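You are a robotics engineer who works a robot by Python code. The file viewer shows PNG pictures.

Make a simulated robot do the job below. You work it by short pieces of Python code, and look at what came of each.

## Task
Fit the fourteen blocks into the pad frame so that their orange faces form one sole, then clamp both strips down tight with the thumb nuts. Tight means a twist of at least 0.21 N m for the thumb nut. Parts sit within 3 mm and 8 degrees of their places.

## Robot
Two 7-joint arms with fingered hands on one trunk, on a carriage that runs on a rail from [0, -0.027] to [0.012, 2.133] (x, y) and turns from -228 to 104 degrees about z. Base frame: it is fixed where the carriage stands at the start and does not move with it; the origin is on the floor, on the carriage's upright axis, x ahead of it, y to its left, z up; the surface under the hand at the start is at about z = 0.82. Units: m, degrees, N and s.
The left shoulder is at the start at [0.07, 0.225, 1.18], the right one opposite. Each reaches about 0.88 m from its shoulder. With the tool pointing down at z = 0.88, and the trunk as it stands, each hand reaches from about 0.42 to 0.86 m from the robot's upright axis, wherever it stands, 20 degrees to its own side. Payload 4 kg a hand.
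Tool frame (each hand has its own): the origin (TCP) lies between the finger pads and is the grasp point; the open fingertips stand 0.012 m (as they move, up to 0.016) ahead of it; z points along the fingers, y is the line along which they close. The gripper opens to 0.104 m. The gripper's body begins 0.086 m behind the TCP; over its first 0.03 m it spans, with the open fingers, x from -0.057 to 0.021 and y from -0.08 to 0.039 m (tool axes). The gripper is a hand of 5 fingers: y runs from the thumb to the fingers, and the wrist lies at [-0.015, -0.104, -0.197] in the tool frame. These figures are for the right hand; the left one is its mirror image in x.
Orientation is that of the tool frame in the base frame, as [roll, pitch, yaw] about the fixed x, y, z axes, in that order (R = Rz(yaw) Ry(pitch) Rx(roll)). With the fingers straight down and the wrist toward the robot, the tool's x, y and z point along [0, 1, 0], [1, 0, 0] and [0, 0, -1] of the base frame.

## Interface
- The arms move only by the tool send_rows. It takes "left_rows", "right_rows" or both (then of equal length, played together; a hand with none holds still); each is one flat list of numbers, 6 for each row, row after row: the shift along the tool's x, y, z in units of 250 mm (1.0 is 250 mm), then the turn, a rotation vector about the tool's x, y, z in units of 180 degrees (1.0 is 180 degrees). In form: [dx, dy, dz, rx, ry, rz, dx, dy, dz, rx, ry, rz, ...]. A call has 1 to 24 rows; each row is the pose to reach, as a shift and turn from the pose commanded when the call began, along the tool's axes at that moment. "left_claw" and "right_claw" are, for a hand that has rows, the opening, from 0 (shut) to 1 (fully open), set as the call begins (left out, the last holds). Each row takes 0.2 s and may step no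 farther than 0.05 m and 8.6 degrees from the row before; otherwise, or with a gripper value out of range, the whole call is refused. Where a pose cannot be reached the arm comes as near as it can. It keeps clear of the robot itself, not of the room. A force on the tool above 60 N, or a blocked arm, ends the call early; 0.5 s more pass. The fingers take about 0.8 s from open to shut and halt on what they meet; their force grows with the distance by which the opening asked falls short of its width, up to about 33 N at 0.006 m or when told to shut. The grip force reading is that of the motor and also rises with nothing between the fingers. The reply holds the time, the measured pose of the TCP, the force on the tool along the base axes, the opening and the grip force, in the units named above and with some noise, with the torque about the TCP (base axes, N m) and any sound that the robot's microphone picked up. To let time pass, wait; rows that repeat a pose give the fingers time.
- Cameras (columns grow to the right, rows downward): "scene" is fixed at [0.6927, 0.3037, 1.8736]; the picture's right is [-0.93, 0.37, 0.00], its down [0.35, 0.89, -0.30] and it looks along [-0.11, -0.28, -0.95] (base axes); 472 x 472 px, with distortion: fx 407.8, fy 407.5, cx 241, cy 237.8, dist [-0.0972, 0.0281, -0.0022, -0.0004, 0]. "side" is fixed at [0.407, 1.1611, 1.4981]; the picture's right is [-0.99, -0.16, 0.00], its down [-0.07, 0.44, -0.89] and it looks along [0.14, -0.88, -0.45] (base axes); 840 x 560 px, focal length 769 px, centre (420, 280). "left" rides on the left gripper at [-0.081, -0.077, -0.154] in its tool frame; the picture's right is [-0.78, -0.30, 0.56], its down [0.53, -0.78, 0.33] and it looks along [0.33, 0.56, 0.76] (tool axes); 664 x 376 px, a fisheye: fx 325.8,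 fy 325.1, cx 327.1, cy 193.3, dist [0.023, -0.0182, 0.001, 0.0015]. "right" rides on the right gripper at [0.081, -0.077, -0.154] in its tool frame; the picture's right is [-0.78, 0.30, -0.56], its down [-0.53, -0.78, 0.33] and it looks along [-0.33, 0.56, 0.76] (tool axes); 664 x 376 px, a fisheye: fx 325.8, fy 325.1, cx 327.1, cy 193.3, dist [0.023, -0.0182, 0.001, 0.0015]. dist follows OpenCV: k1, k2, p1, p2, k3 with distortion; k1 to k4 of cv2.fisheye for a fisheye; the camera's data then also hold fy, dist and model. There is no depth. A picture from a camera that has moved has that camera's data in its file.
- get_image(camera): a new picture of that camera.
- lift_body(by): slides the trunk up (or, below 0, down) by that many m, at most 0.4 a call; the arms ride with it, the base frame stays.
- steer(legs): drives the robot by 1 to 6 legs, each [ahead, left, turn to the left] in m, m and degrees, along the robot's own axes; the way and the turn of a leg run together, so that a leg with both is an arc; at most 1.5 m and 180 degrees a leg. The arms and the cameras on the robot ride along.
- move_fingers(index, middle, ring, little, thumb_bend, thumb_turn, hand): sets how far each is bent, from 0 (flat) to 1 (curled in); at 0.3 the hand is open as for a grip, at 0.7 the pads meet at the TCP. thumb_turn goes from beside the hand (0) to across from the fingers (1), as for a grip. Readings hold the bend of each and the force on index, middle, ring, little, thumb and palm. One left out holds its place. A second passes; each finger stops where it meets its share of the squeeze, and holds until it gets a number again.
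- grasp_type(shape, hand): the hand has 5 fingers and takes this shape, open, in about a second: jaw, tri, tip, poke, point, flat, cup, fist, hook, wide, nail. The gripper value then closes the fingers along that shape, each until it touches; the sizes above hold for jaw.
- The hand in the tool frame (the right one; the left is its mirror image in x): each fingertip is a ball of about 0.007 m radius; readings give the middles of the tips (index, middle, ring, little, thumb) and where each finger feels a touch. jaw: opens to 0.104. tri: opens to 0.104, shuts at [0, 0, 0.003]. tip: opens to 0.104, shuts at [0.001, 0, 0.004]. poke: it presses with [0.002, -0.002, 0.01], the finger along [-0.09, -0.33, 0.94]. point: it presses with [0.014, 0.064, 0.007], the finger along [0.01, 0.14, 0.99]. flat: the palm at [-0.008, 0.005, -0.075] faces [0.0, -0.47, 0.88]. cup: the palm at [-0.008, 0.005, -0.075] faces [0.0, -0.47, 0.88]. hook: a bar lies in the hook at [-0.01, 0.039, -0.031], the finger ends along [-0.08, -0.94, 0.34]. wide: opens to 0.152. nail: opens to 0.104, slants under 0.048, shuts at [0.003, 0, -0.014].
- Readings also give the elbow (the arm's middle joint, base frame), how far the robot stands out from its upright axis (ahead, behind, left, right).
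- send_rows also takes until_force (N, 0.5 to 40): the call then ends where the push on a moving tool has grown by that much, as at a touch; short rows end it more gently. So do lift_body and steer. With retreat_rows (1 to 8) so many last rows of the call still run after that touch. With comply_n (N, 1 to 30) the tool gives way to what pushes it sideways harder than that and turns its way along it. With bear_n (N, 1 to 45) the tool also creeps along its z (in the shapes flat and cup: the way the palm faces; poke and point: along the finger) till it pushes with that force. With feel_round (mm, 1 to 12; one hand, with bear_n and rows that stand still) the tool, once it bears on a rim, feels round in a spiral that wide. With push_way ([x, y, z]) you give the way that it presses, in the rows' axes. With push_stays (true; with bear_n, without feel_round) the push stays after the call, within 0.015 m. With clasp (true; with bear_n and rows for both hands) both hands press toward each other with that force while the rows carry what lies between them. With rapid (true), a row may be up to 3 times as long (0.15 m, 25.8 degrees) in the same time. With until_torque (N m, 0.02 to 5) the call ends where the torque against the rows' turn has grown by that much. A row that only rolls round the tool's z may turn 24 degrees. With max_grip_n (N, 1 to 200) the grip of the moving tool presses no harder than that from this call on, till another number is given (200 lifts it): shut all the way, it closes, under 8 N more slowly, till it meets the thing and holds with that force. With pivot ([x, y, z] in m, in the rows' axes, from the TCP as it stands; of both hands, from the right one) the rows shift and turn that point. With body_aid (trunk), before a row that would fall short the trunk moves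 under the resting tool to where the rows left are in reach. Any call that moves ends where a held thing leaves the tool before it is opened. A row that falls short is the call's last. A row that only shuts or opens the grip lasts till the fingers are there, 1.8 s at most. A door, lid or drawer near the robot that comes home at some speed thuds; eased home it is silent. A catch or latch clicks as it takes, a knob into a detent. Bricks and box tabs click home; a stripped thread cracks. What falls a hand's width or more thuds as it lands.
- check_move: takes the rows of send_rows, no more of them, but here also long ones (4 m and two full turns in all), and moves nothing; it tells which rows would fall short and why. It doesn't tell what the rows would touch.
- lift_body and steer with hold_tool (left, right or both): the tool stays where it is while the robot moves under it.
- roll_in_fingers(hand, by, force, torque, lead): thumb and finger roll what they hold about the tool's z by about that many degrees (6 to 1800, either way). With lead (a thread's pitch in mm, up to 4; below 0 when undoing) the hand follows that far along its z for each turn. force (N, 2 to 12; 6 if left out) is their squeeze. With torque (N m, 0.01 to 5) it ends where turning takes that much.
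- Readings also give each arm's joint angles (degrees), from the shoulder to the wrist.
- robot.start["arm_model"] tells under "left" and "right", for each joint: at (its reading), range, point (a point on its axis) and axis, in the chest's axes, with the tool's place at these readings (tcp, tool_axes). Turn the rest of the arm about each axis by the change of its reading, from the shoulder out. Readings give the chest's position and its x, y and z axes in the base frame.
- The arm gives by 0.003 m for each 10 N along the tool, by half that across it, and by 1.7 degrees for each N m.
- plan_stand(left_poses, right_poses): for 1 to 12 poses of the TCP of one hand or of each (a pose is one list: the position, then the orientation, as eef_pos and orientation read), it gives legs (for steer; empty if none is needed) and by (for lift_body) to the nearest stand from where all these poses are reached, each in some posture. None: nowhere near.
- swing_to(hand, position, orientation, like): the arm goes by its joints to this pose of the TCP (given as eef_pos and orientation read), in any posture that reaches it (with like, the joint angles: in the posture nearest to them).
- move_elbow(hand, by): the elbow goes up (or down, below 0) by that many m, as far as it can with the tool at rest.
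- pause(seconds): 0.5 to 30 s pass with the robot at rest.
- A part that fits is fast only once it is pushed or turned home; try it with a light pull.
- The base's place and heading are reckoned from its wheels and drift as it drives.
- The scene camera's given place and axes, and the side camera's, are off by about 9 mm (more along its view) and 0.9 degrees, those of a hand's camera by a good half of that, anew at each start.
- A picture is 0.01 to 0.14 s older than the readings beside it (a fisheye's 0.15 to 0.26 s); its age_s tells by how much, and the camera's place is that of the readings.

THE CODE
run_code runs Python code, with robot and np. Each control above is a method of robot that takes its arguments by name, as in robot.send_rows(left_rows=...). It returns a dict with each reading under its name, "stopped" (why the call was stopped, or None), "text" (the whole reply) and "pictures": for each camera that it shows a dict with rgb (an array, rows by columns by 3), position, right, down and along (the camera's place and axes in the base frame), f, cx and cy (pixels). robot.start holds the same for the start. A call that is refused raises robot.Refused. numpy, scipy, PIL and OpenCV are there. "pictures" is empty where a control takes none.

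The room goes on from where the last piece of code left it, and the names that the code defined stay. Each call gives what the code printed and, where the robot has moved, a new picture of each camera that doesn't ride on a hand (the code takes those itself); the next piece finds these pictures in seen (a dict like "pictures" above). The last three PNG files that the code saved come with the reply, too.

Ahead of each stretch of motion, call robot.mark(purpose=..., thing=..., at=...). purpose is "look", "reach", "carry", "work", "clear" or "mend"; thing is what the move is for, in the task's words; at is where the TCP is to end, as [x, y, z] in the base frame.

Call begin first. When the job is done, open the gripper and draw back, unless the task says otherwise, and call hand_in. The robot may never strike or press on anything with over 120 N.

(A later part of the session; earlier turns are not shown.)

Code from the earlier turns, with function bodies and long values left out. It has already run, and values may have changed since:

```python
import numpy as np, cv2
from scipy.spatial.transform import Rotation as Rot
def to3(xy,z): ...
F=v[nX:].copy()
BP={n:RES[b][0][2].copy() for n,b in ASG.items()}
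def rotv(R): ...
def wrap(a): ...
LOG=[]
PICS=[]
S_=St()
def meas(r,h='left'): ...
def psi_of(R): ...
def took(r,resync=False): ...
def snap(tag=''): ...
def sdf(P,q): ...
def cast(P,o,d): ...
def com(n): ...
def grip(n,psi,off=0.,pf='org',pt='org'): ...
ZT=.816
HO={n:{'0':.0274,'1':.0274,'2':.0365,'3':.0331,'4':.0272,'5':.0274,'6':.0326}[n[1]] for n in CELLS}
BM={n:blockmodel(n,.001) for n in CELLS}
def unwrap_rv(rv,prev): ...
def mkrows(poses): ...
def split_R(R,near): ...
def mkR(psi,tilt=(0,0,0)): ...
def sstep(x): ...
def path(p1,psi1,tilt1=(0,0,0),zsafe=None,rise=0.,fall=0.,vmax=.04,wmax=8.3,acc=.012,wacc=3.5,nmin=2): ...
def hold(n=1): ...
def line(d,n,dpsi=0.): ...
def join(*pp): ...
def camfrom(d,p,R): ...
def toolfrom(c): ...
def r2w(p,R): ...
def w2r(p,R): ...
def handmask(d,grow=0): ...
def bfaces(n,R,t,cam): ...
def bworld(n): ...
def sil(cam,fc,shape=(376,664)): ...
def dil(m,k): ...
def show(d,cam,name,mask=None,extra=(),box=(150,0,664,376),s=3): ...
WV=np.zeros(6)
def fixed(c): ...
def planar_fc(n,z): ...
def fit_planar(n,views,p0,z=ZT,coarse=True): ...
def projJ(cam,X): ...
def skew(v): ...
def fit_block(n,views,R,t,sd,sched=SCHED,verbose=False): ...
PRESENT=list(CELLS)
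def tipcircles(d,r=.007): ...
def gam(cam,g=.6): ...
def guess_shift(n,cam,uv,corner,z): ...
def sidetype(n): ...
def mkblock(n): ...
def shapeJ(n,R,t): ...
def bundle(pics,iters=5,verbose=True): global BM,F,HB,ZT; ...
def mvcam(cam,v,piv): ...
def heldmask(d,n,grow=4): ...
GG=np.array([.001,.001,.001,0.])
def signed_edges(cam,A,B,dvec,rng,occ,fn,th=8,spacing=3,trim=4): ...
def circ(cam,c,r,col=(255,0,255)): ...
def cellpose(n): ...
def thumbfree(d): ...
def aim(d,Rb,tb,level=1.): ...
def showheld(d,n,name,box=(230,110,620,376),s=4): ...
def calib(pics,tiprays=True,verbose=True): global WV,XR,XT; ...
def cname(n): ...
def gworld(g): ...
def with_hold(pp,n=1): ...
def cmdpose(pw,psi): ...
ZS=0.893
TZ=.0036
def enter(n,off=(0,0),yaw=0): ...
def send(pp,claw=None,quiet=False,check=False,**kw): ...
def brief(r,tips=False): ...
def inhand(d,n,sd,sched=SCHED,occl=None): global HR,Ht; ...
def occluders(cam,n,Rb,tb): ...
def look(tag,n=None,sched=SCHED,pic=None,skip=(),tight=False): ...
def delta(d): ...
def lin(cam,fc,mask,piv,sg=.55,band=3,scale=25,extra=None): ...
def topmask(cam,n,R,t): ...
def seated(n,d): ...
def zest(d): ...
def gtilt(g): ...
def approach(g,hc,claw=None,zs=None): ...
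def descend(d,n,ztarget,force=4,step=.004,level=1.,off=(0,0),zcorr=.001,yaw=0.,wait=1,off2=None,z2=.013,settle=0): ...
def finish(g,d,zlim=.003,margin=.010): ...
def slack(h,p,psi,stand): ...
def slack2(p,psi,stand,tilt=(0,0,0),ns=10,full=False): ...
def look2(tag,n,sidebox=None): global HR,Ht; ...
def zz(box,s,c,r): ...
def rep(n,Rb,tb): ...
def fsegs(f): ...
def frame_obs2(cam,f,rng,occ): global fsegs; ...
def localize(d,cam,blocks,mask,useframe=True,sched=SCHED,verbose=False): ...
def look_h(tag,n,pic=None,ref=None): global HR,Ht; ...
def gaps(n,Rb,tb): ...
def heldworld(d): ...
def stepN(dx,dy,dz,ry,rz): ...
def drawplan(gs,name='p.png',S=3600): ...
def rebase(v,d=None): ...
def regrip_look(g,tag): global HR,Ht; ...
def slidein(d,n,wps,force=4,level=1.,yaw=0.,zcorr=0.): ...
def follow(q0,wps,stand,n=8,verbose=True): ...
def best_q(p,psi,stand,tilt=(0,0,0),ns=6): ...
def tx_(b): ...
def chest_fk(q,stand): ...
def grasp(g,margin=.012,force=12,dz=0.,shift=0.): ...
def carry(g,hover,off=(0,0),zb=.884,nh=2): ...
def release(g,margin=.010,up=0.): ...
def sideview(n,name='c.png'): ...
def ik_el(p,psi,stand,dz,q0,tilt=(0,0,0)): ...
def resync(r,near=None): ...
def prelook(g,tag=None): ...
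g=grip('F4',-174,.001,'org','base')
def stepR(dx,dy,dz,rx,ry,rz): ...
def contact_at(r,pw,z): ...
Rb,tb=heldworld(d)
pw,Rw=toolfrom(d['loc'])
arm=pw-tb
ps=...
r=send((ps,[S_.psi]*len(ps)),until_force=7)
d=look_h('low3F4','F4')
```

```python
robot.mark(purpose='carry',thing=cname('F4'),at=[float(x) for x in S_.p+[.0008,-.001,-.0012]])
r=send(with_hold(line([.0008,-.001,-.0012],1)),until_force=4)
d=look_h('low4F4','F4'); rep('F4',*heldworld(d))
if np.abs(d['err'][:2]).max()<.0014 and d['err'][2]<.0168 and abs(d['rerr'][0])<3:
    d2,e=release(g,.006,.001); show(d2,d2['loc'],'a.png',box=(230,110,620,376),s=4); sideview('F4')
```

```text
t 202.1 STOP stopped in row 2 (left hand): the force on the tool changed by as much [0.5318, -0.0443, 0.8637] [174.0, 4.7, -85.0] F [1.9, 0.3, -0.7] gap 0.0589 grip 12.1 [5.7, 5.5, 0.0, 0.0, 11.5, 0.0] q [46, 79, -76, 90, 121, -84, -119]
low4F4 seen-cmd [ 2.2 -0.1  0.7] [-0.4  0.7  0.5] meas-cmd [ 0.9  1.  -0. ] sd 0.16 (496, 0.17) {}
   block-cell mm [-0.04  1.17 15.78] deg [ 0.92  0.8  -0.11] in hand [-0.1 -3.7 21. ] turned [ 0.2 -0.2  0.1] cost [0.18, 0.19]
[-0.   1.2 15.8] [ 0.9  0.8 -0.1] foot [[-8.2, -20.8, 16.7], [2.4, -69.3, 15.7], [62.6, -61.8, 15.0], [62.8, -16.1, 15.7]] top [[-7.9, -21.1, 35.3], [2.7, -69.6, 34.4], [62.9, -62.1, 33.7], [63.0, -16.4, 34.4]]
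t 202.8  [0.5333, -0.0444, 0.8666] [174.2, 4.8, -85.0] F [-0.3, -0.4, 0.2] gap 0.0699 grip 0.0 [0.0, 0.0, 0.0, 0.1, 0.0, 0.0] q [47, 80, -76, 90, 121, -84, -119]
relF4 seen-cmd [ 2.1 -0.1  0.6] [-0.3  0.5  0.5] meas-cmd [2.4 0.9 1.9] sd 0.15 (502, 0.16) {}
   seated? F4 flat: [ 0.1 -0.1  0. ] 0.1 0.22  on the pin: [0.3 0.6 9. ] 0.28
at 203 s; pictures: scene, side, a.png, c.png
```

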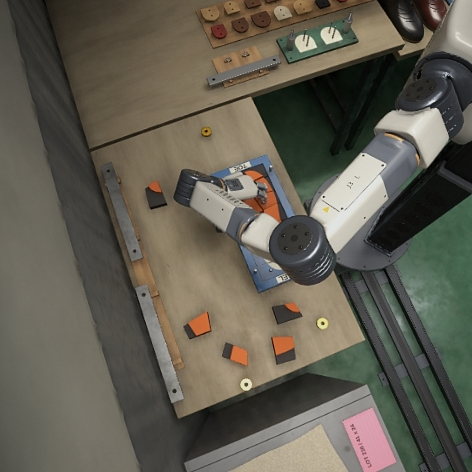

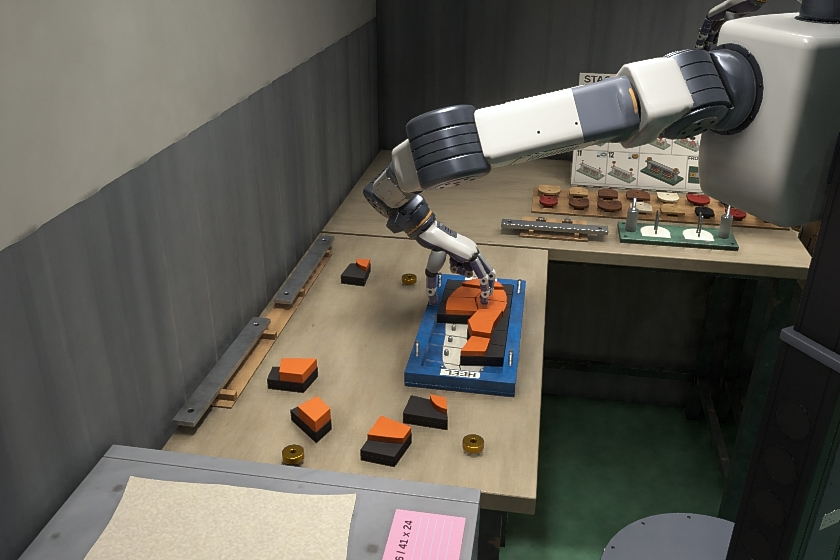

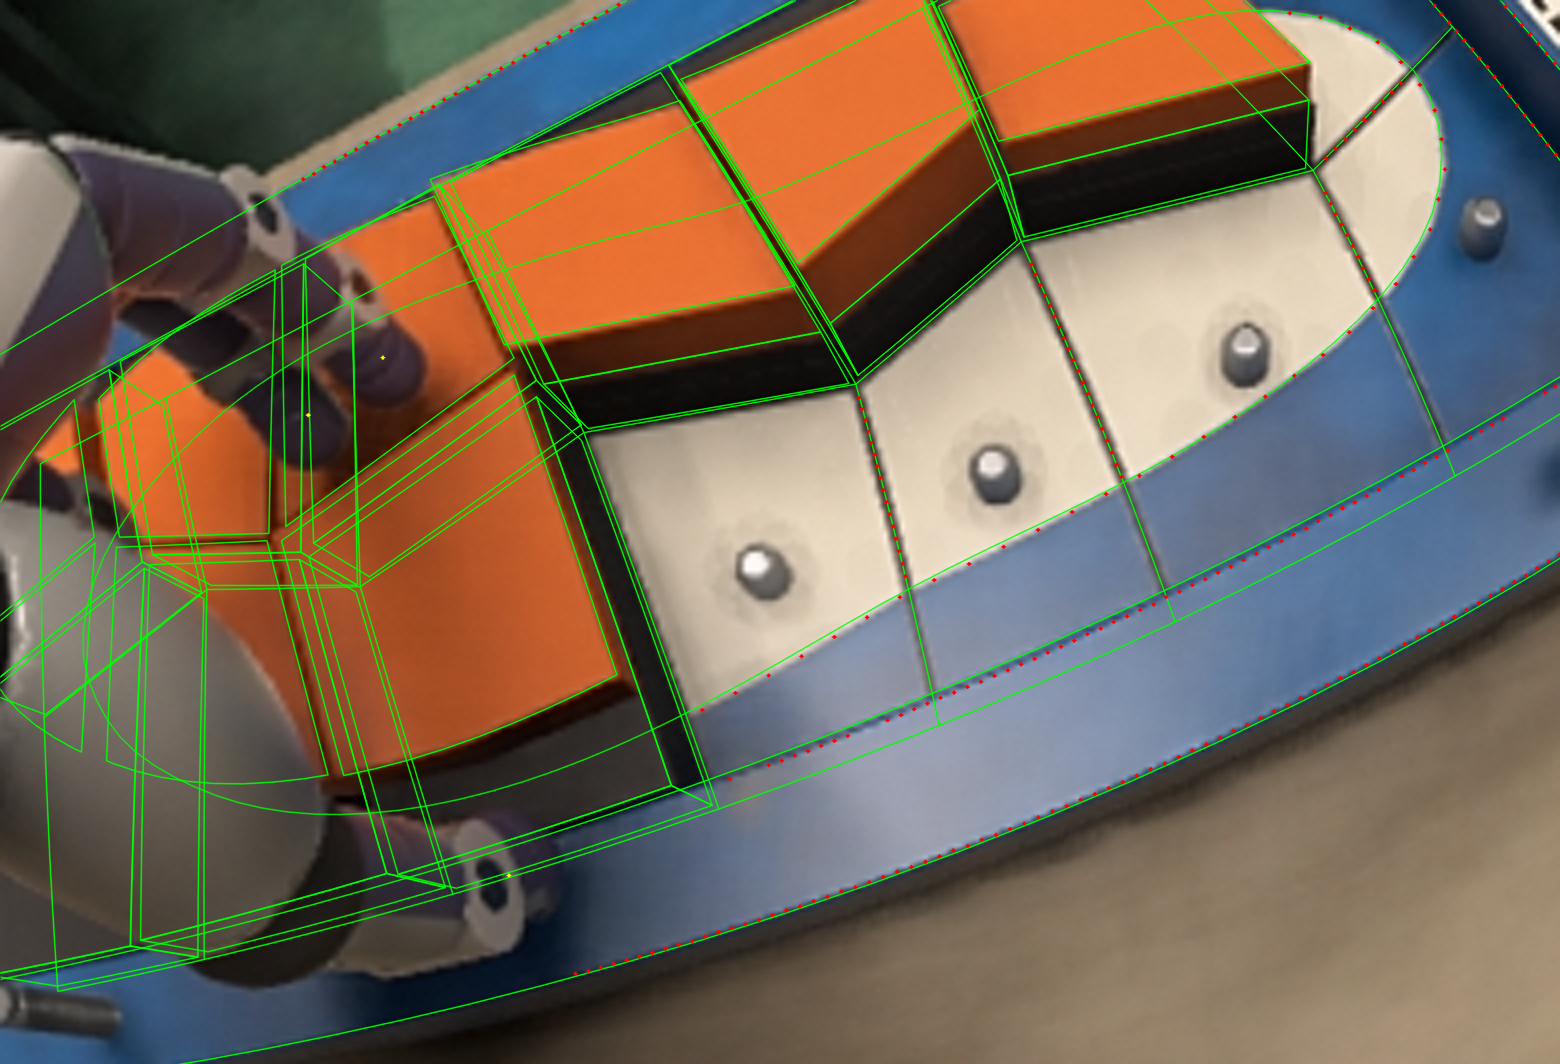

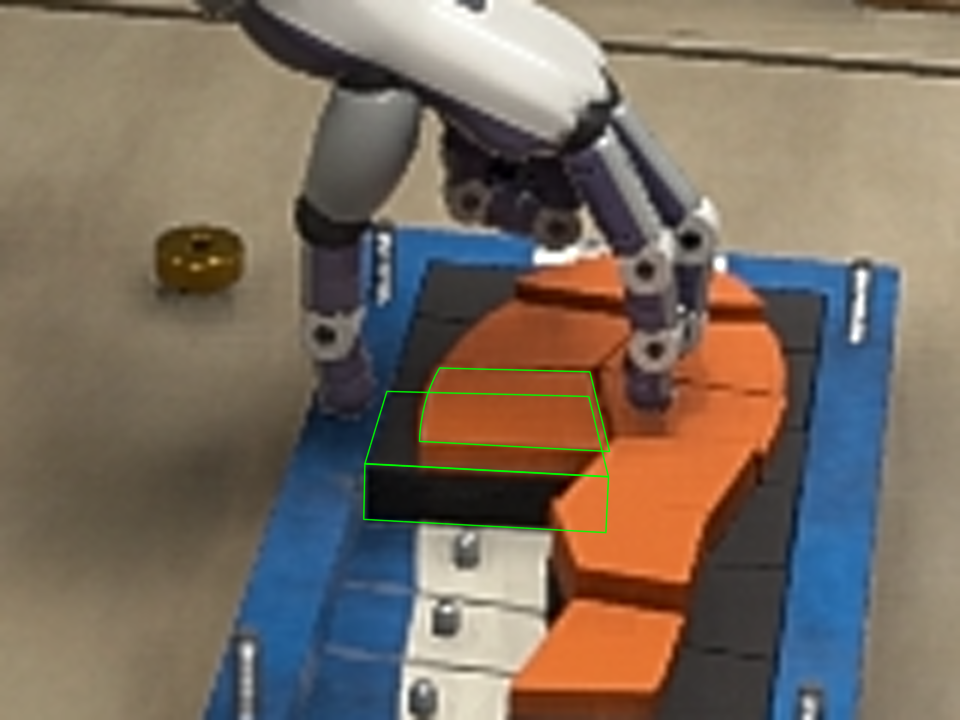

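```python
jobs=[('N0',0),('F3',0),('F2',0),('F1',-180),('F1',-90),('F1',0),('F0',-90),('F0',0),('F0',-180)]
stands=[(-.025,-25,1.31),(-.025,-18,1.31),(-.025,-10,1.31),(-.025,-10,1.256),(-.025,0,1.256)]
print(stands)
for n,ps in jobs:
    a=np.degrees(BP[n][2])+ps; a=wrap(a+90)-90; Rc,tc=cellpose(n)
    print(n,str(ps).ljust(5),'pick %4.0f'%a,' | '.join(tx_(best_q(np.r_[BP[n][:2],.845],a,s,ns=4))+tx_(best_q(np.r_[tc[:2],.895],ps,s,ns=4)) for s in stands))
for n in ('N0','F0','F1','F2','F3'): print(n,(BM[n]['base']+BM[n]['c']).round(4).tolist(),(com(n)+BM[n]['c']).round(4),round(HO[n],4))
for ps in (0,3):
  for off in (.008,.010,.012):
    g_=grip('N0',ps,off,'base','base'); print(ps,off,g_['ang'],round(g_['w'],4),(g_['balls']+BM['N0']['c']).round(4).tolist())
```

```text
[(-0.025, -25, 1.31), (-0.025, -18, 1.31), (-0.025, -10, 1.31), (-0.025, -10, 1.256), (-0.025, 0, 1.256)]
N0 0     pick  -95   --  11(4)  |   --  15(4)  |   --  19(4)  |   --  13(4)  |   --  20(4) 
F3 0     pick    6 39(s) 25(4)  | 36(s) 30(4)  | 43(s) 36(4)  | 47(s) 31(4)  | 40(4) 32(6) 
F2 0     pick  -37 31(s) 23(4)  | 36(s) 28(4)  | 39(s) 33(4)  | 47(s) 28(4)  | 43(4) 36(4) 
F1 -180  pick  -97 34(6) 22(6)  | 40(6) 20(6)  | 38(6) 17(6)  | 37(6) 15(6)  | 32(6) 11(6) 
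F1 -90   pick   -7 16(s) 39(s)  | 20(s) 48(4)  | 27(s) 53(s)  | 32(s) 48(4)  | 39(s) 55(6) 
F1 0     pick   83 32(7) 21(4)  | 26(6) 26(4)  | 24(6) 31(4)  | 21(6) 25(4)  | 17(6) 33(4) 
F0 -90   pick  -95 34(5) 43(s)  | 40(5) 49(4)  | 49(5) 55(4)  | 49(6) 49(4)  | 45(6) 53(6) 
F0 0     pick   -5 33(4) 21(4)  | 36(4) 25(4)  | 40(4) 30(4)  | 33(4) 24(4)  | 39(4) 32(4) 
F0 -180  pick -185 15(7) 24(6)  | 14(7) 18(6)  | 11(7) 18(6)  | 15(7) 17(6)  | 10(7) 11(6) 
N0 [[-0.0629, 0.1538], [-0.0629, 0.106], [0.0058, 0.1149], [-0.0054, 0.1538]] [-0.0299  0.1305] 0.028
F0 [[-0.0036, 0.1538], [0.0076, 0.115], [0.0627, 0.1079], [0.0627, 0.1538]] [0.0314 0.1325] 0.0284
F1 [[0.0077, 0.1131], [-0.0051, 0.0637], [0.0628, 0.0588], [0.0628, 0.106]] [0.0287 0.0846] 0.0282
F2 [[-0.005, 0.0619], [0.0055, 0.0276], [0.0628, 0.0207], [0.0628, 0.057]] [0.0275 0.0428] 0.037
F3 [[0.0055, 0.0258], [-0.008, -0.0204], [0.0627, -0.0155], [0.0627, 0.019]] [0.0259 0.0015] 0.0342
0 0.008 [16, 16, 0] 0.062 [[0.0086, 0.13], [0.0037, 0.147], [-0.0699, 0.1385]]
0 0.01 [16, 16, 0] 0.0614 [[0.008, 0.132], [0.0031, 0.149], [-0.0699, 0.1405]]
0 0.012 [16, 16, 0] 0.0609 [[0.0075, 0.134], [0.0026, 0.151], [-0.0699, 0.1425]]
3 0.008 [13, 13, -3] 0.0616 [[0.0081, 0.132], [0.0032, 0.1487], [-0.0698, 0.1364]]
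3 0.01 [13, 13, -3] 0.061 [[0.0075, 0.1339], [0.0026, 0.1507], [-0.0698, 0.1384]]
3 0.012 [13, 13, -3] 0.0604 [[0.0069, 0.1359], [0.0021, 0.1527], [-0.0698, 0.1404]]
at 203 s; pictures: none, as the robot has not moved
```

```python
rebase([1.2,0,.6]); S_.off=np.array([.0003,.0008,.0006])
def approach(g,hc,claw=None,zs=None,clear=.010):
    n=g['n']; xy,a=gworld(g); g['hc']=hc; zg=ZT+hc+TZ
    robot.mark(purpose='reach',thing=cname(n),at=[float(xy[0]),float(xy[1]),float(zg-WV[2])])
    p,psi=cmdpose(np.r_[xy,max(ZT+HO[n]+.0115+clear,zg+.018)],a)
    r=send(with_hold(path(p,psi,gtilt(g),zsafe=zs or ZS+.008)),claw=claw,check=True)
    return prelook(g)
g=grip('N0',0,.010,'base','base'); g['near']=-95; g['tx']=0.
ok=approach(g,.0143,claw=(g['wmax']+.018)/.104); print(ok)
d=PICS[-1]; show(d,d['loc'],'a.png',s=3)
```

```text
t 206.5  [0.7648, -0.1783, 0.8693] [179.6, 0.3, -4.8] F [-0.7, 0.6, -0.3] gap 0.0844 grip 0.0 [0.1, 0.0, 0.0, 0.0, 0.0, 0.0] q [54, 65, -70, 53, 124, -54, -72]
preN0 seen-cmd [ 2.6  1.5 -1.3] [-0.4  0.3  0.3] meas-cmd [3.5 2.2 0.5] sd 1.11 (57, 0.04) {}
   block moved mm [-0.5 -0.6] deg -0.1 [0.1]
True
at 206 s; pictures: scene, side, a.png
```

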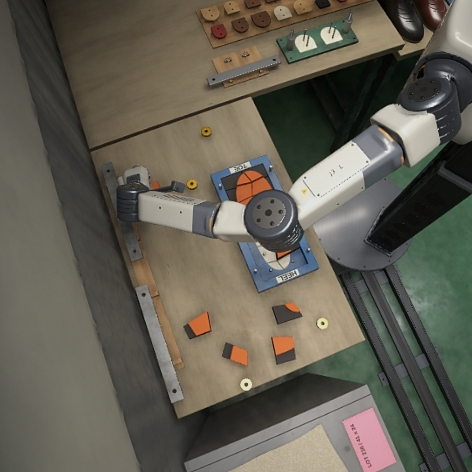

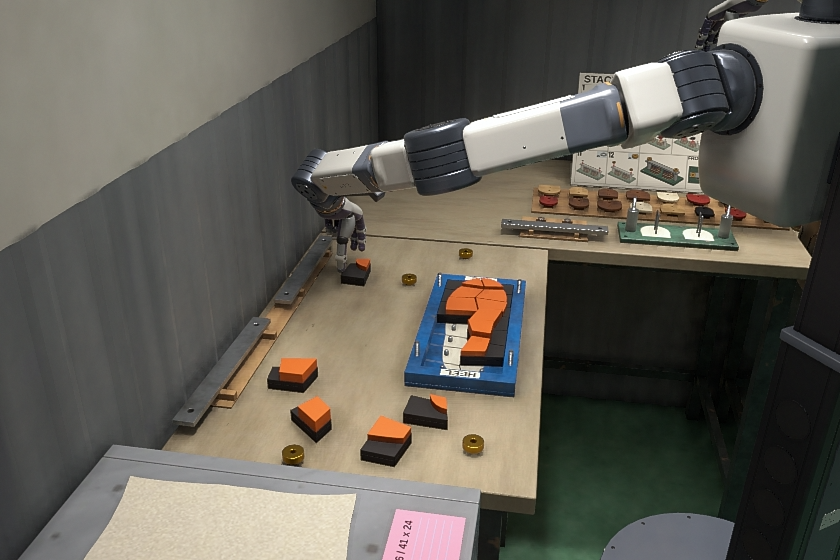

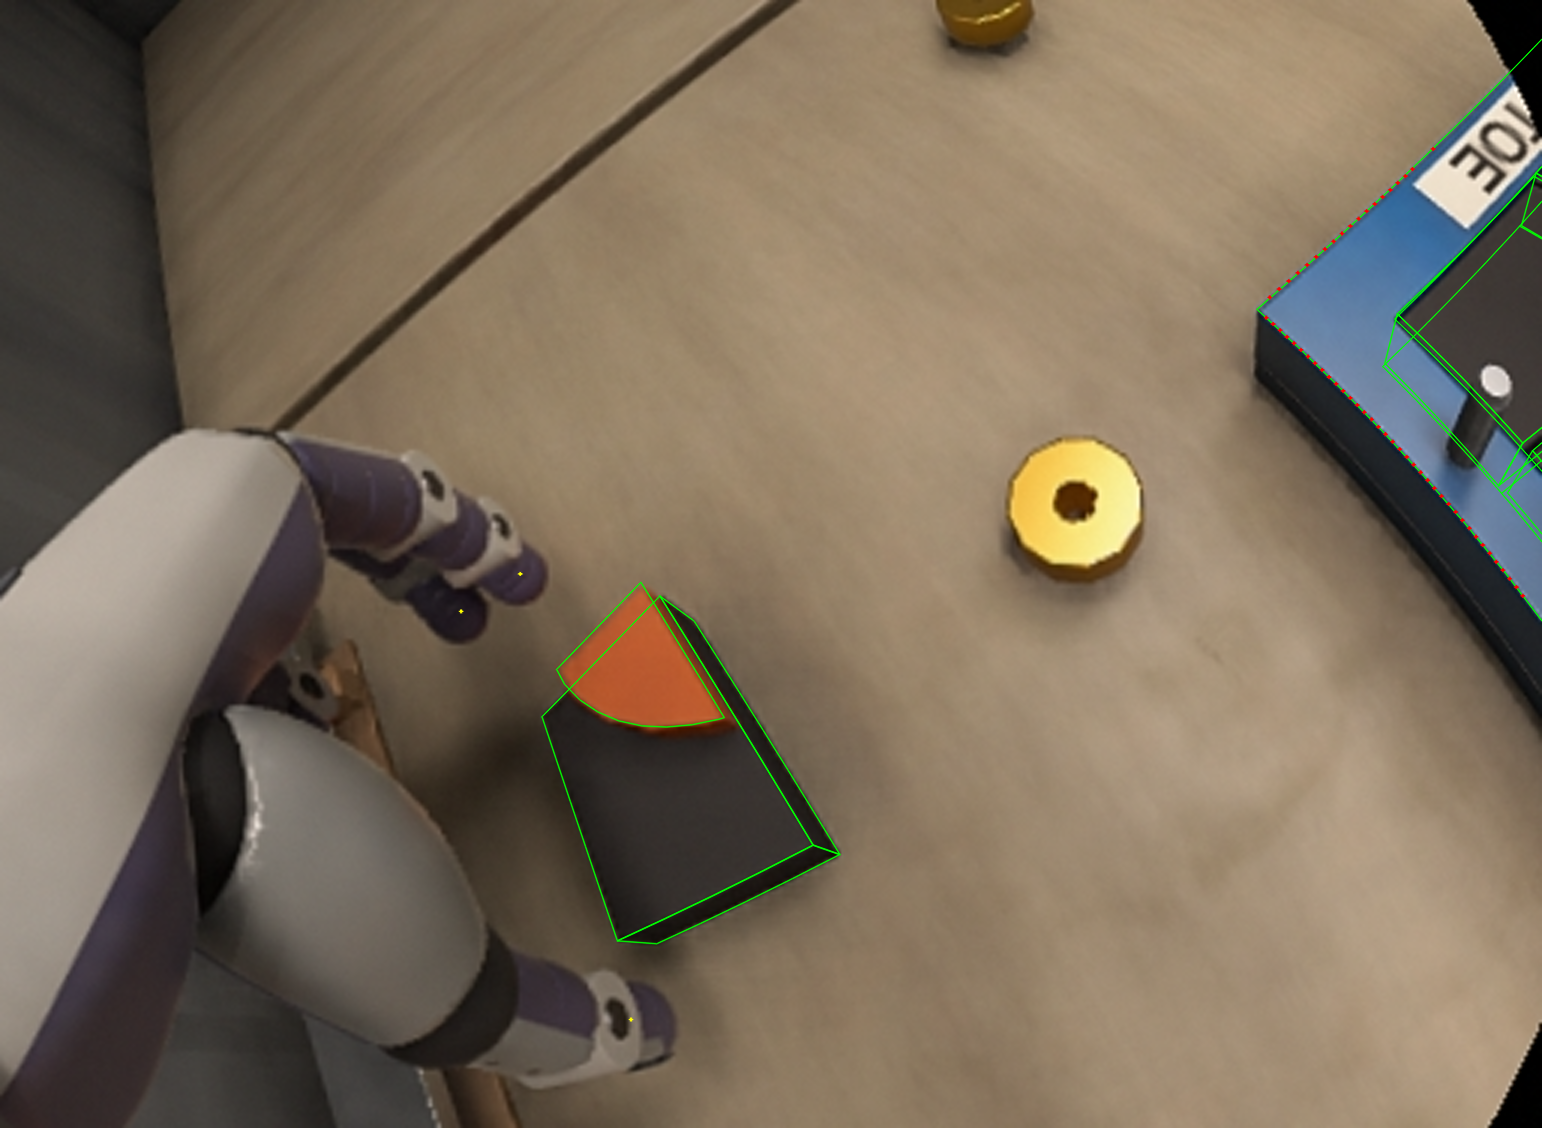

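```python
rebase([1.8,.8,0],PICS[-1])
ok=grasp(g,margin=.012,dz=.0003); print(ok)
d=PICS[-1]; showheld(d,'N0','a.png'); print((g['balls']*1000).round(1))
```

```text
t 208.6  [0.7599, -0.1794, 0.8369] [179.6, 0.3, -4.8] F [-0.5, 0.8, 0.9] gap 0.0807 grip 0.0 [0.0, 0.1, 0.0, 0.0, 0.0, 0.1] q [51, 62, -69, 50, 125, -52, -75]
t 210.4  [0.7601, -0.179, 0.8368] [179.6, 0.3, -4.8] F [0.4, -0.5, 0.5] gap 0.0577 grip 11.8 [3.4, 6.8, 0.0, 0.1, 10.4, 0.0] q [51, 62, -69, 50, 125, -52, -75]
gripN0 seen-cmd [-0.   0.6 -1.8] [-0.4  0.3  0.3] meas-cmd [-0.2  2.6 -0.6] sd 1.08 (56, 0.04) {}
   gripped: shift [0.1 1.9 0. ] [ 0.   0.8 -0.1] [0.08] in hand [-7.8 -1.2 16.4]
   balls [[37.4, -0.5, 12.5], [34.3, 17.3, 13.0], [-36.1, 7.2, 13.3]] touch [[34.3, -1.3, 12.7], [28.8, 15.4, 12.6], None, None, [-30.7, 8.0, 13.1]]
   w 0.0614 ball-touch z [-0.2, 0.4, 0.3]
True
[[ 39.4  -0.1]
 [ 34.5  16.9]
 [-38.5   8.4]]
at 210 s; pictures: scene, side, a.png
```

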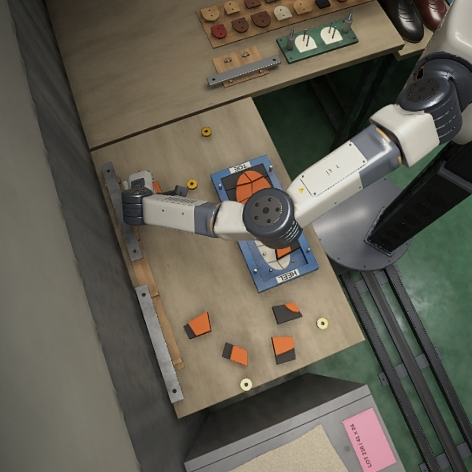

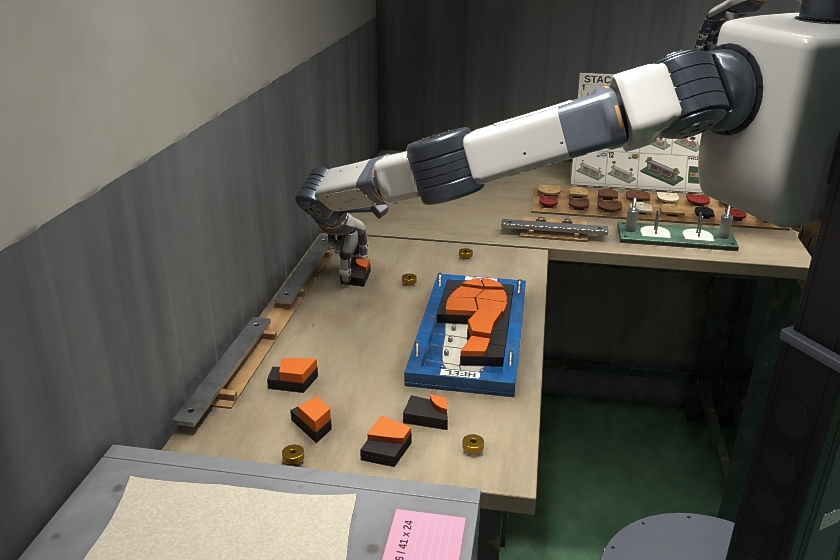

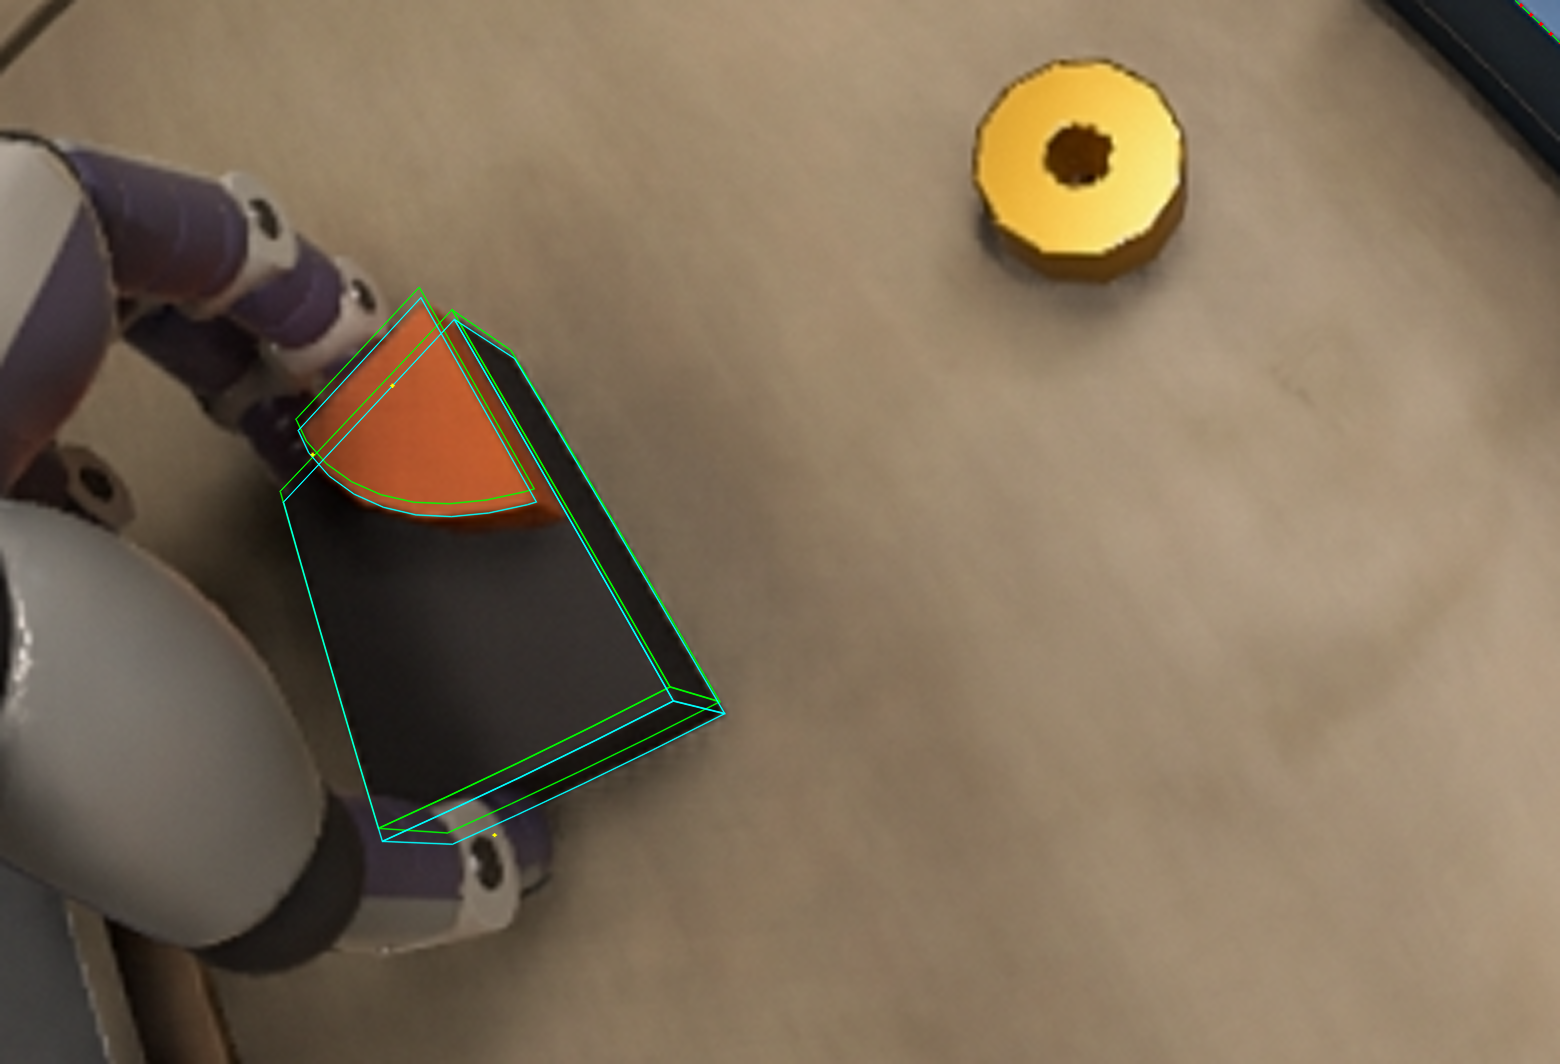

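```python
Rc,tc=cellpose('N0'); robot.mark(purpose='carry',thing=cname('N0'),at=[float(tc[0]),float(tc[1]+.008),.856])
r=took(robot.lift_body(by=.055)); brief(r); S_.p=S_.p+[0,0,.055]; print('meas-cmd',((meas(r)[0]-S_.p)*1000).round(1),r['chest position'])
PRESENT.remove('N0')
psi0,t0=split_R(S_.R,S_.psi)
r=send(path(np.array([.535,-.255,.908]),-48,t0),check=True)
r=took(robot.steer(legs=[[0,0,45]])); brief(r); print(r['chest position'],r['robot x, y, heading'],r['right_eef_pos'])
resync(r,-3)
```

```text
t 211.6  [0.7603, -0.18, 0.892] [179.6, 0.3, -4.8] F [-0.1, 0.7, -0.9] gap 0.0558 grip 12.2 [3.7, 7.5, 0.1, 0.0, 11.4, 0.1] q [53, 62, -72, 50, 127, -52, -76]
meas-cmd [ 0.   1.6 -0.4] [-0.0001, -0.0242, 1.3132]
t 214.0  [0.5354, -0.2544, 0.9092] [179.8, 0.5, 42.4] F [-1.2, 0.2, -1.0] gap 0.0556 grip 11.5 [3.7, 7.3, 0.0, 0.0, 11.0, 0.1] q [48, 67, -78, 115, 25, -56, 75]
t 216.7  [0.5383, 0.2009, 0.9093] [179.9, 0.5, 88.3] F [0.3, -0.3, -1.1] gap 0.0556 grip 12.1 [4.0, 7.4, 0.1, 0.0, 11.7, 0.0] q [48, 67, -78, 115, 25, -56, 75]
[-0.0003, -0.0245, 1.3132] [0.0006, -0.0248, -9.2] [0.4813, -0.4235, 1.2481]
at 217 s; pictures: scene, side
```

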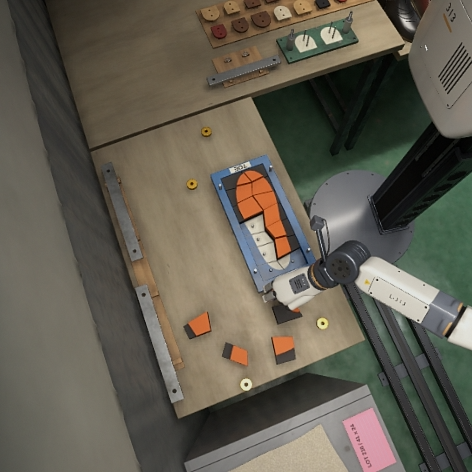

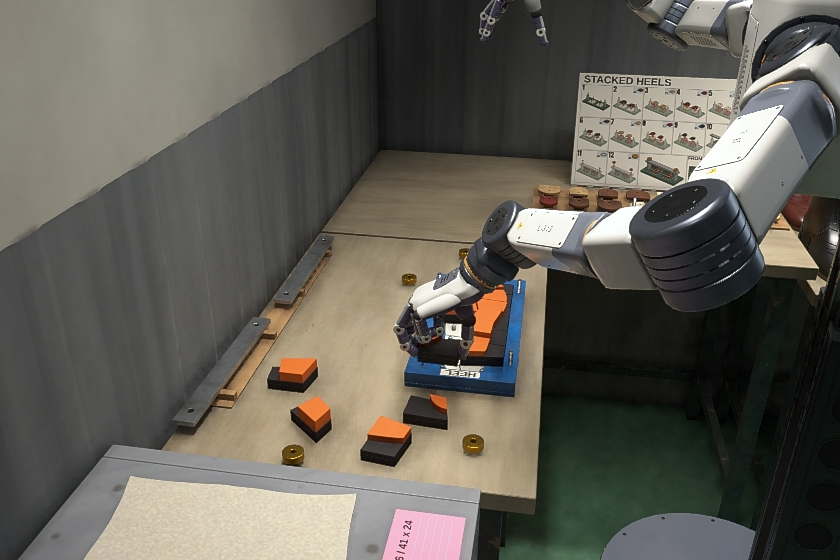

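```python
d=look_h('standC','N0'); show(d,d['loc'],'a.png',s=3)
pw,Rw=toolfrom(d['loc']); pm,Rm=r2w(d['pm'],d['Rm']); print('seen-meas',(pw-pm)*1000,np.degrees(rotv(Rw@Rm.T)),d['cost'],WV,S_.off)
```

```text
standC seen-cmd [-2.2  0.4 -0.5] [ 0.  -0.   0.1] meas-cmd [0.  1.3 0.4] sd 0.27 (476, 0.11) {}
   block-cell mm [61.15 61.41 64.36] deg [-0.91  0.25 -2.29] in hand [-7.8 -1.6 16.6] turned [-0.   0.   0.4] cost [0.17, 0.17]
seen-meas [-2.1877 -0.8853 -0.8725] [ 0.0238 -0.0123  0.0675] {'frame': (476, 0.11), 'F3': 0.27} [ 0.0024  0.0037 -0.0039  0.      0.     -0.0003] [0.     0.0013 0.0004]
at 217 s; pictures: a.png
```

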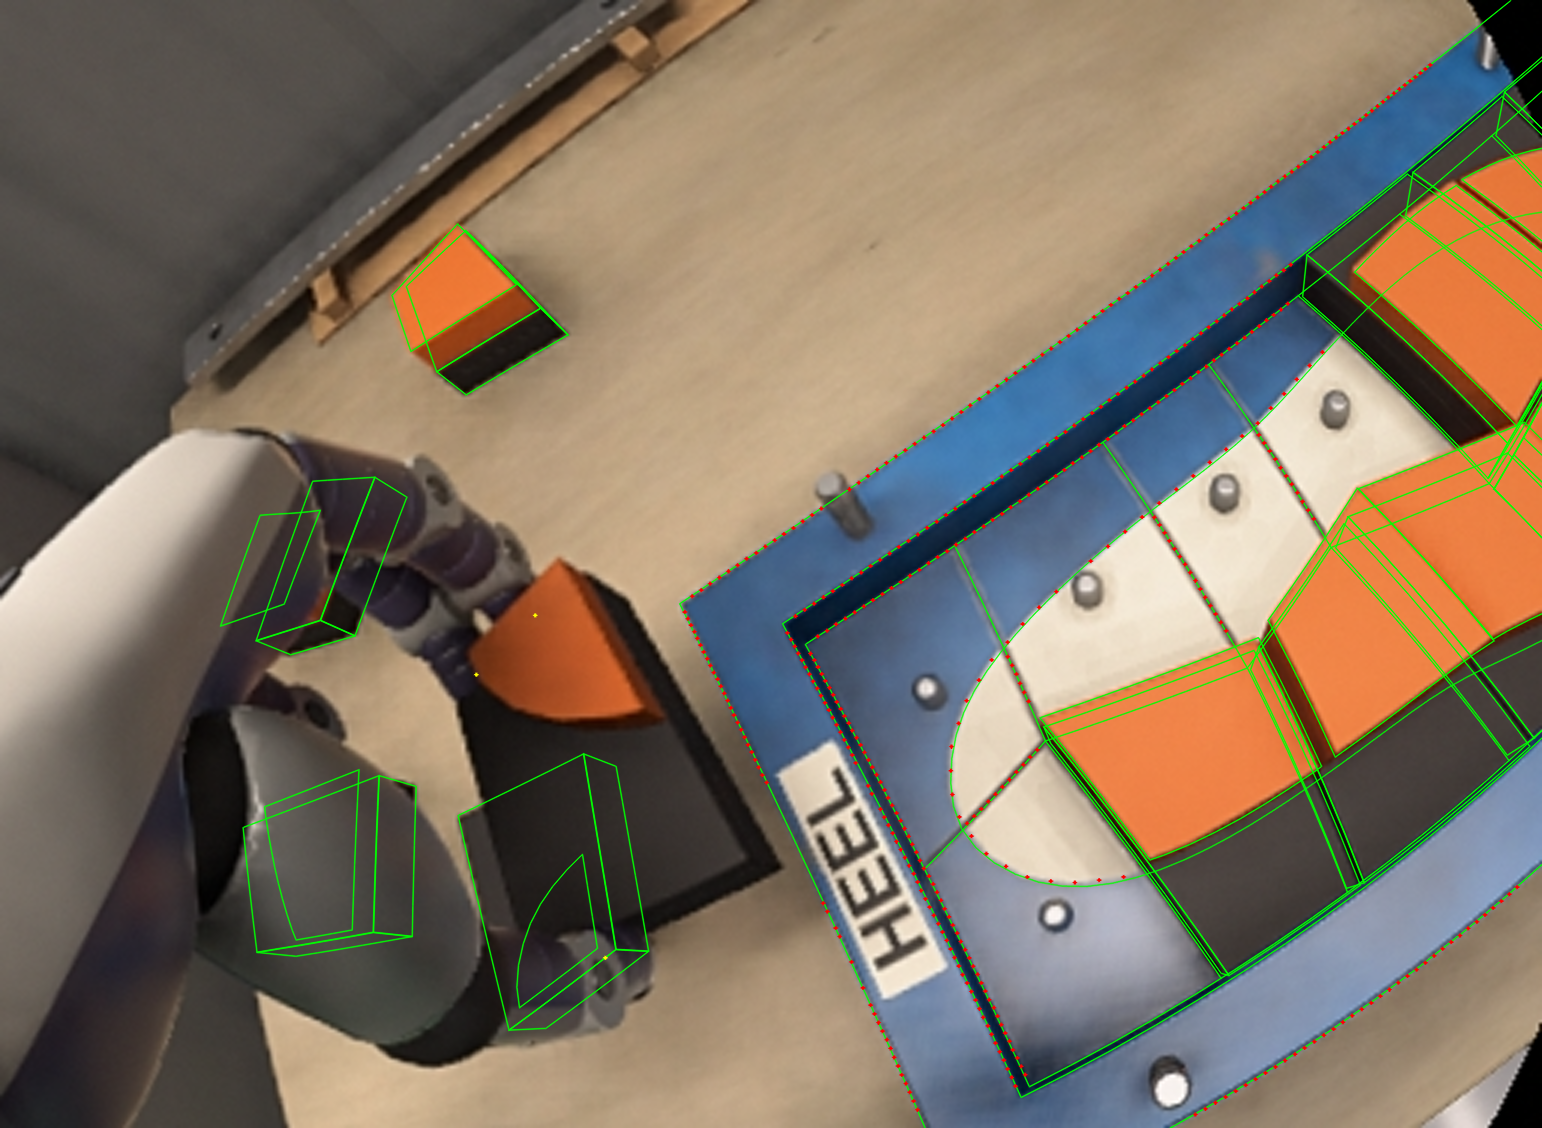

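```python
WV[0]-=.002; WV[1]+=.0002; stand=(-.025,-9.2,1.313)
d=carry(g,.037,off=(.0015,.0015)); showheld(d,'N0','a.png')
Rc,tc=cellpose('N0')
for ox in (0,.0015):
    for oy in (-.001,-.0005,0,.0015): print(ox,oy,gaps('N0',Rc,tc+[ox,oy,0]))
```

```text
t 218.5  [0.4769, 0.1422, 0.8812] [179.8, -0.6, 90.8] F [0.6, -0.5, -0.2] gap 0.0556 grip 12.1 [4.3, 7.0, 0.0, 0.0, 11.5, 0.0] q [40, 59, -80, 122, 12, -70, 87]
hovN0 seen-cmd [-0.4  0.5 -0.4] [0.1 0.2 0.2] meas-cmd [-1.2  2.5  0. ] sd 0.29 (256, 0.08) {}
   block-cell mm [ 1.16  2.17 36.27] deg [0.72 0.13 0.15] in hand [-7.7 -1.5 16.9] turned [-0.1  0.6  0. ] cost [0.14, 0.14]
{'wall': 2.0, 'end': -1.3, 'N1': 3.6}
0 -0.001 {'wall': 0.9, 'end': 1.9, 'N1': 0.6}
0 -0.0005 {'wall': 0.9, 'end': 1.4, 'N1': 1.1}
0 0 {'wall': 0.9, 'end': 0.9, 'N1': 1.6}
0 0.0015 {'wall': 0.9, 'end': -0.6, 'N1': 3.1}
0.0015 -0.001 {'wall': 2.4, 'end': 1.9, 'N1': 0.4}
0.0015 -0.0005 {'wall': 2.4, 'end': 1.4, 'N1': 0.9}
0.0015 0 {'wall': 2.4, 'end': 0.9, 'N1': 1.4}
0.0015 0.0015 {'wall': 2.4, 'end': -0.6, 'N1': 2.9}
at 219 s; pictures: scene, side, a.png
```

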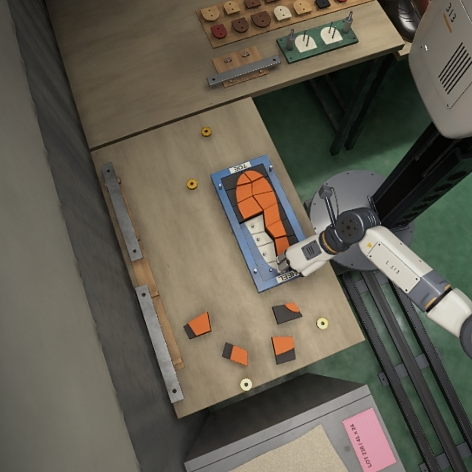

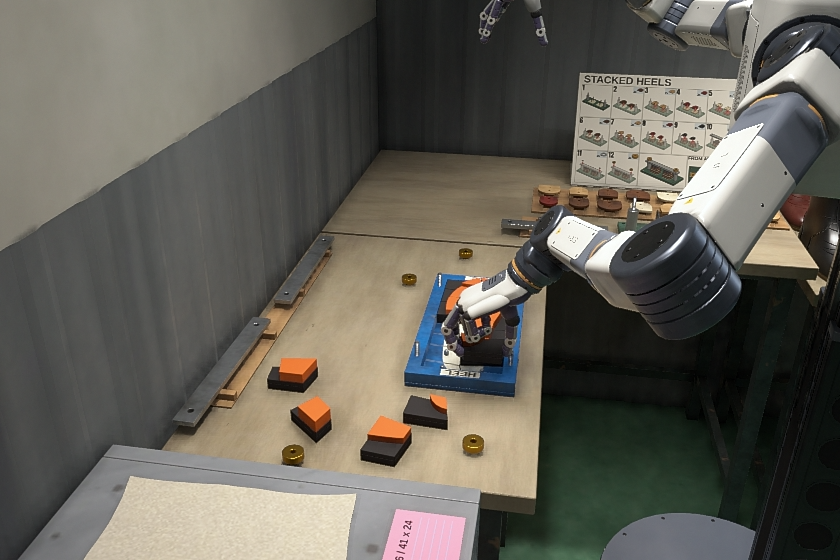

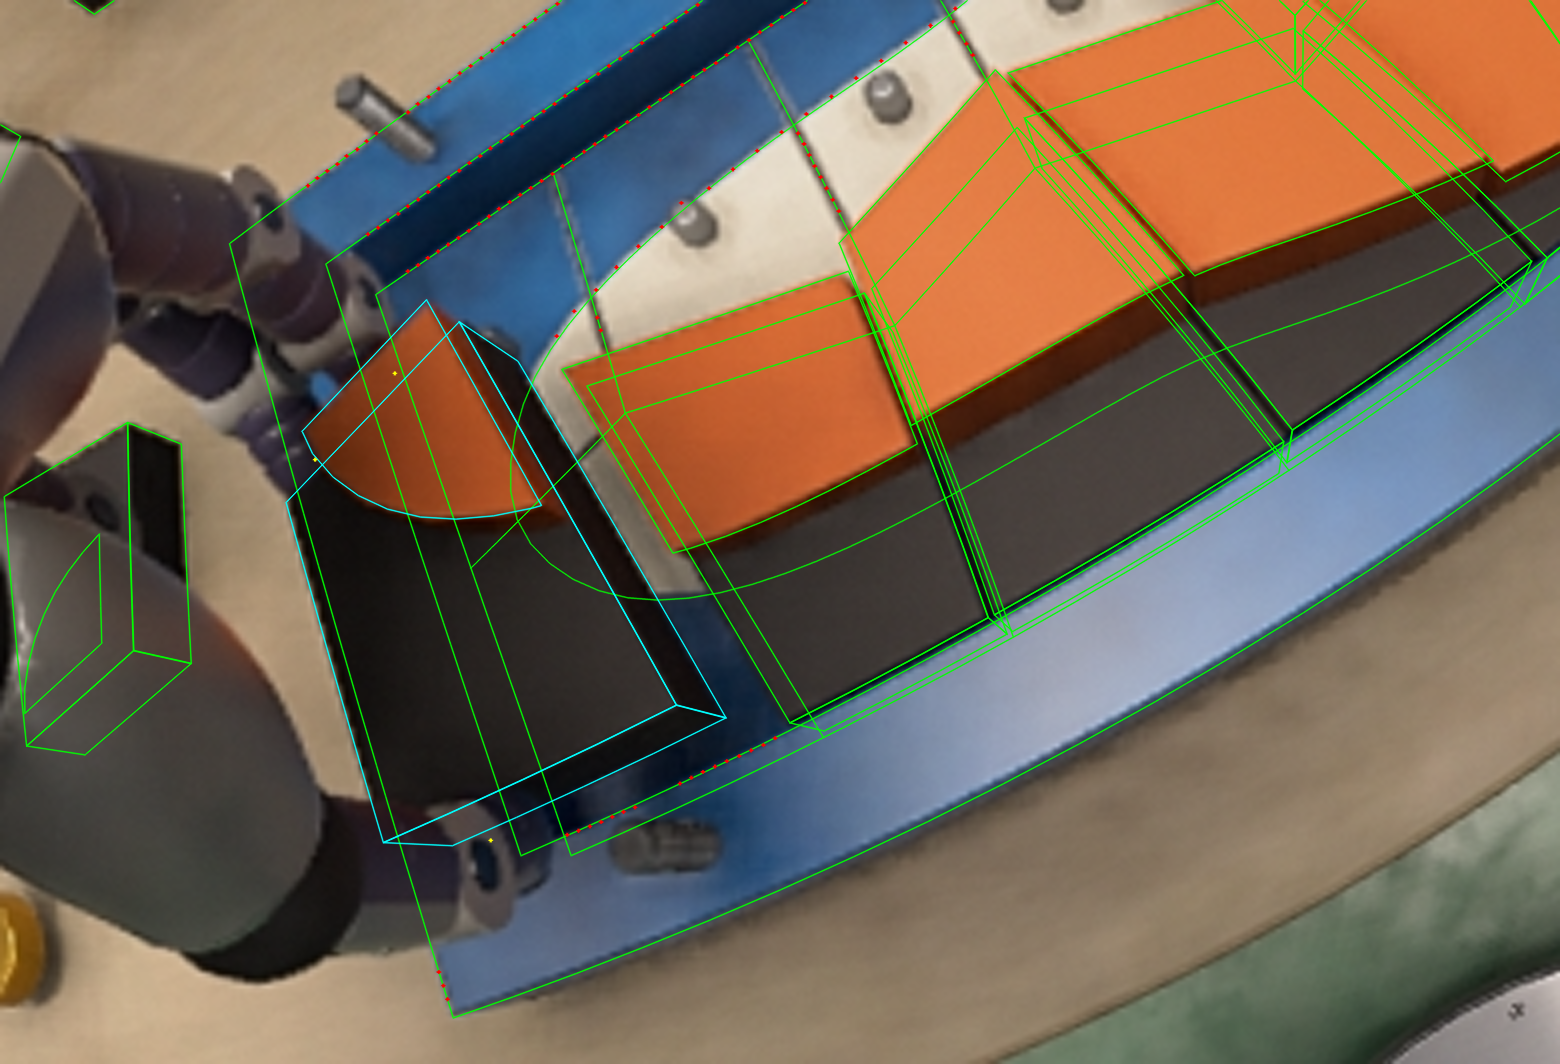

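```python
r=slidein(d,'N0',[(1.2,1.2,33),(1.2,.7,29),(1.2,0,25.5),(1.2,-.9,22.5),(1.2,-1.1,21.5),(1.2,-1.1,21.5)])
d=look_h('midN0','N0'); print(gaps('N0',*heldworld(d))); rep('N0',*heldworld(d)); showheld(d,'N0','a.png')
```

```text
t 219.9  [0.4773, 0.1397, 0.8668] [179.5, 0.2, 90.9] F [0.1, -0.7, -0.5] gap 0.0555 grip 11.9 [4.0, 7.2, 0.1, 0.0, 11.4, 0.0] q [40, 58, -82, 120, 10, -68, 89]
midN0 seen-cmd [-0.7  0.4  0.6] [ 0.1 -0.   0.3] meas-cmd [-0.8  3.1  0.5] sd 0.29 (291, 0.13) {}
   block-cell mm [ 0.97 -1.31 22.59] deg [-0.14 -0.12  0.64] in hand [-7.8 -1.5 16.9] turned [ 0.1 -0.1 -0.5] cost [0.17, 0.17]
{'wall': 1.7, 'end': 1.9, 'N1': -0.2}
[ 1.  -1.3 22.6] [-0.1 -0.1  0.6] foot [[-62.0, 152.2, 22.5], [-61.5, 104.4, 22.6], [7.0, 114.0, 22.7], [-4.6, 152.8, 22.6]] top [[-62.0, 152.2, 41.2], [-61.5, 104.5, 41.3], [7.0, 114.1, 41.4], [-4.6, 152.8, 41.3]]
at 220 s; pictures: scene, side, a.png
```

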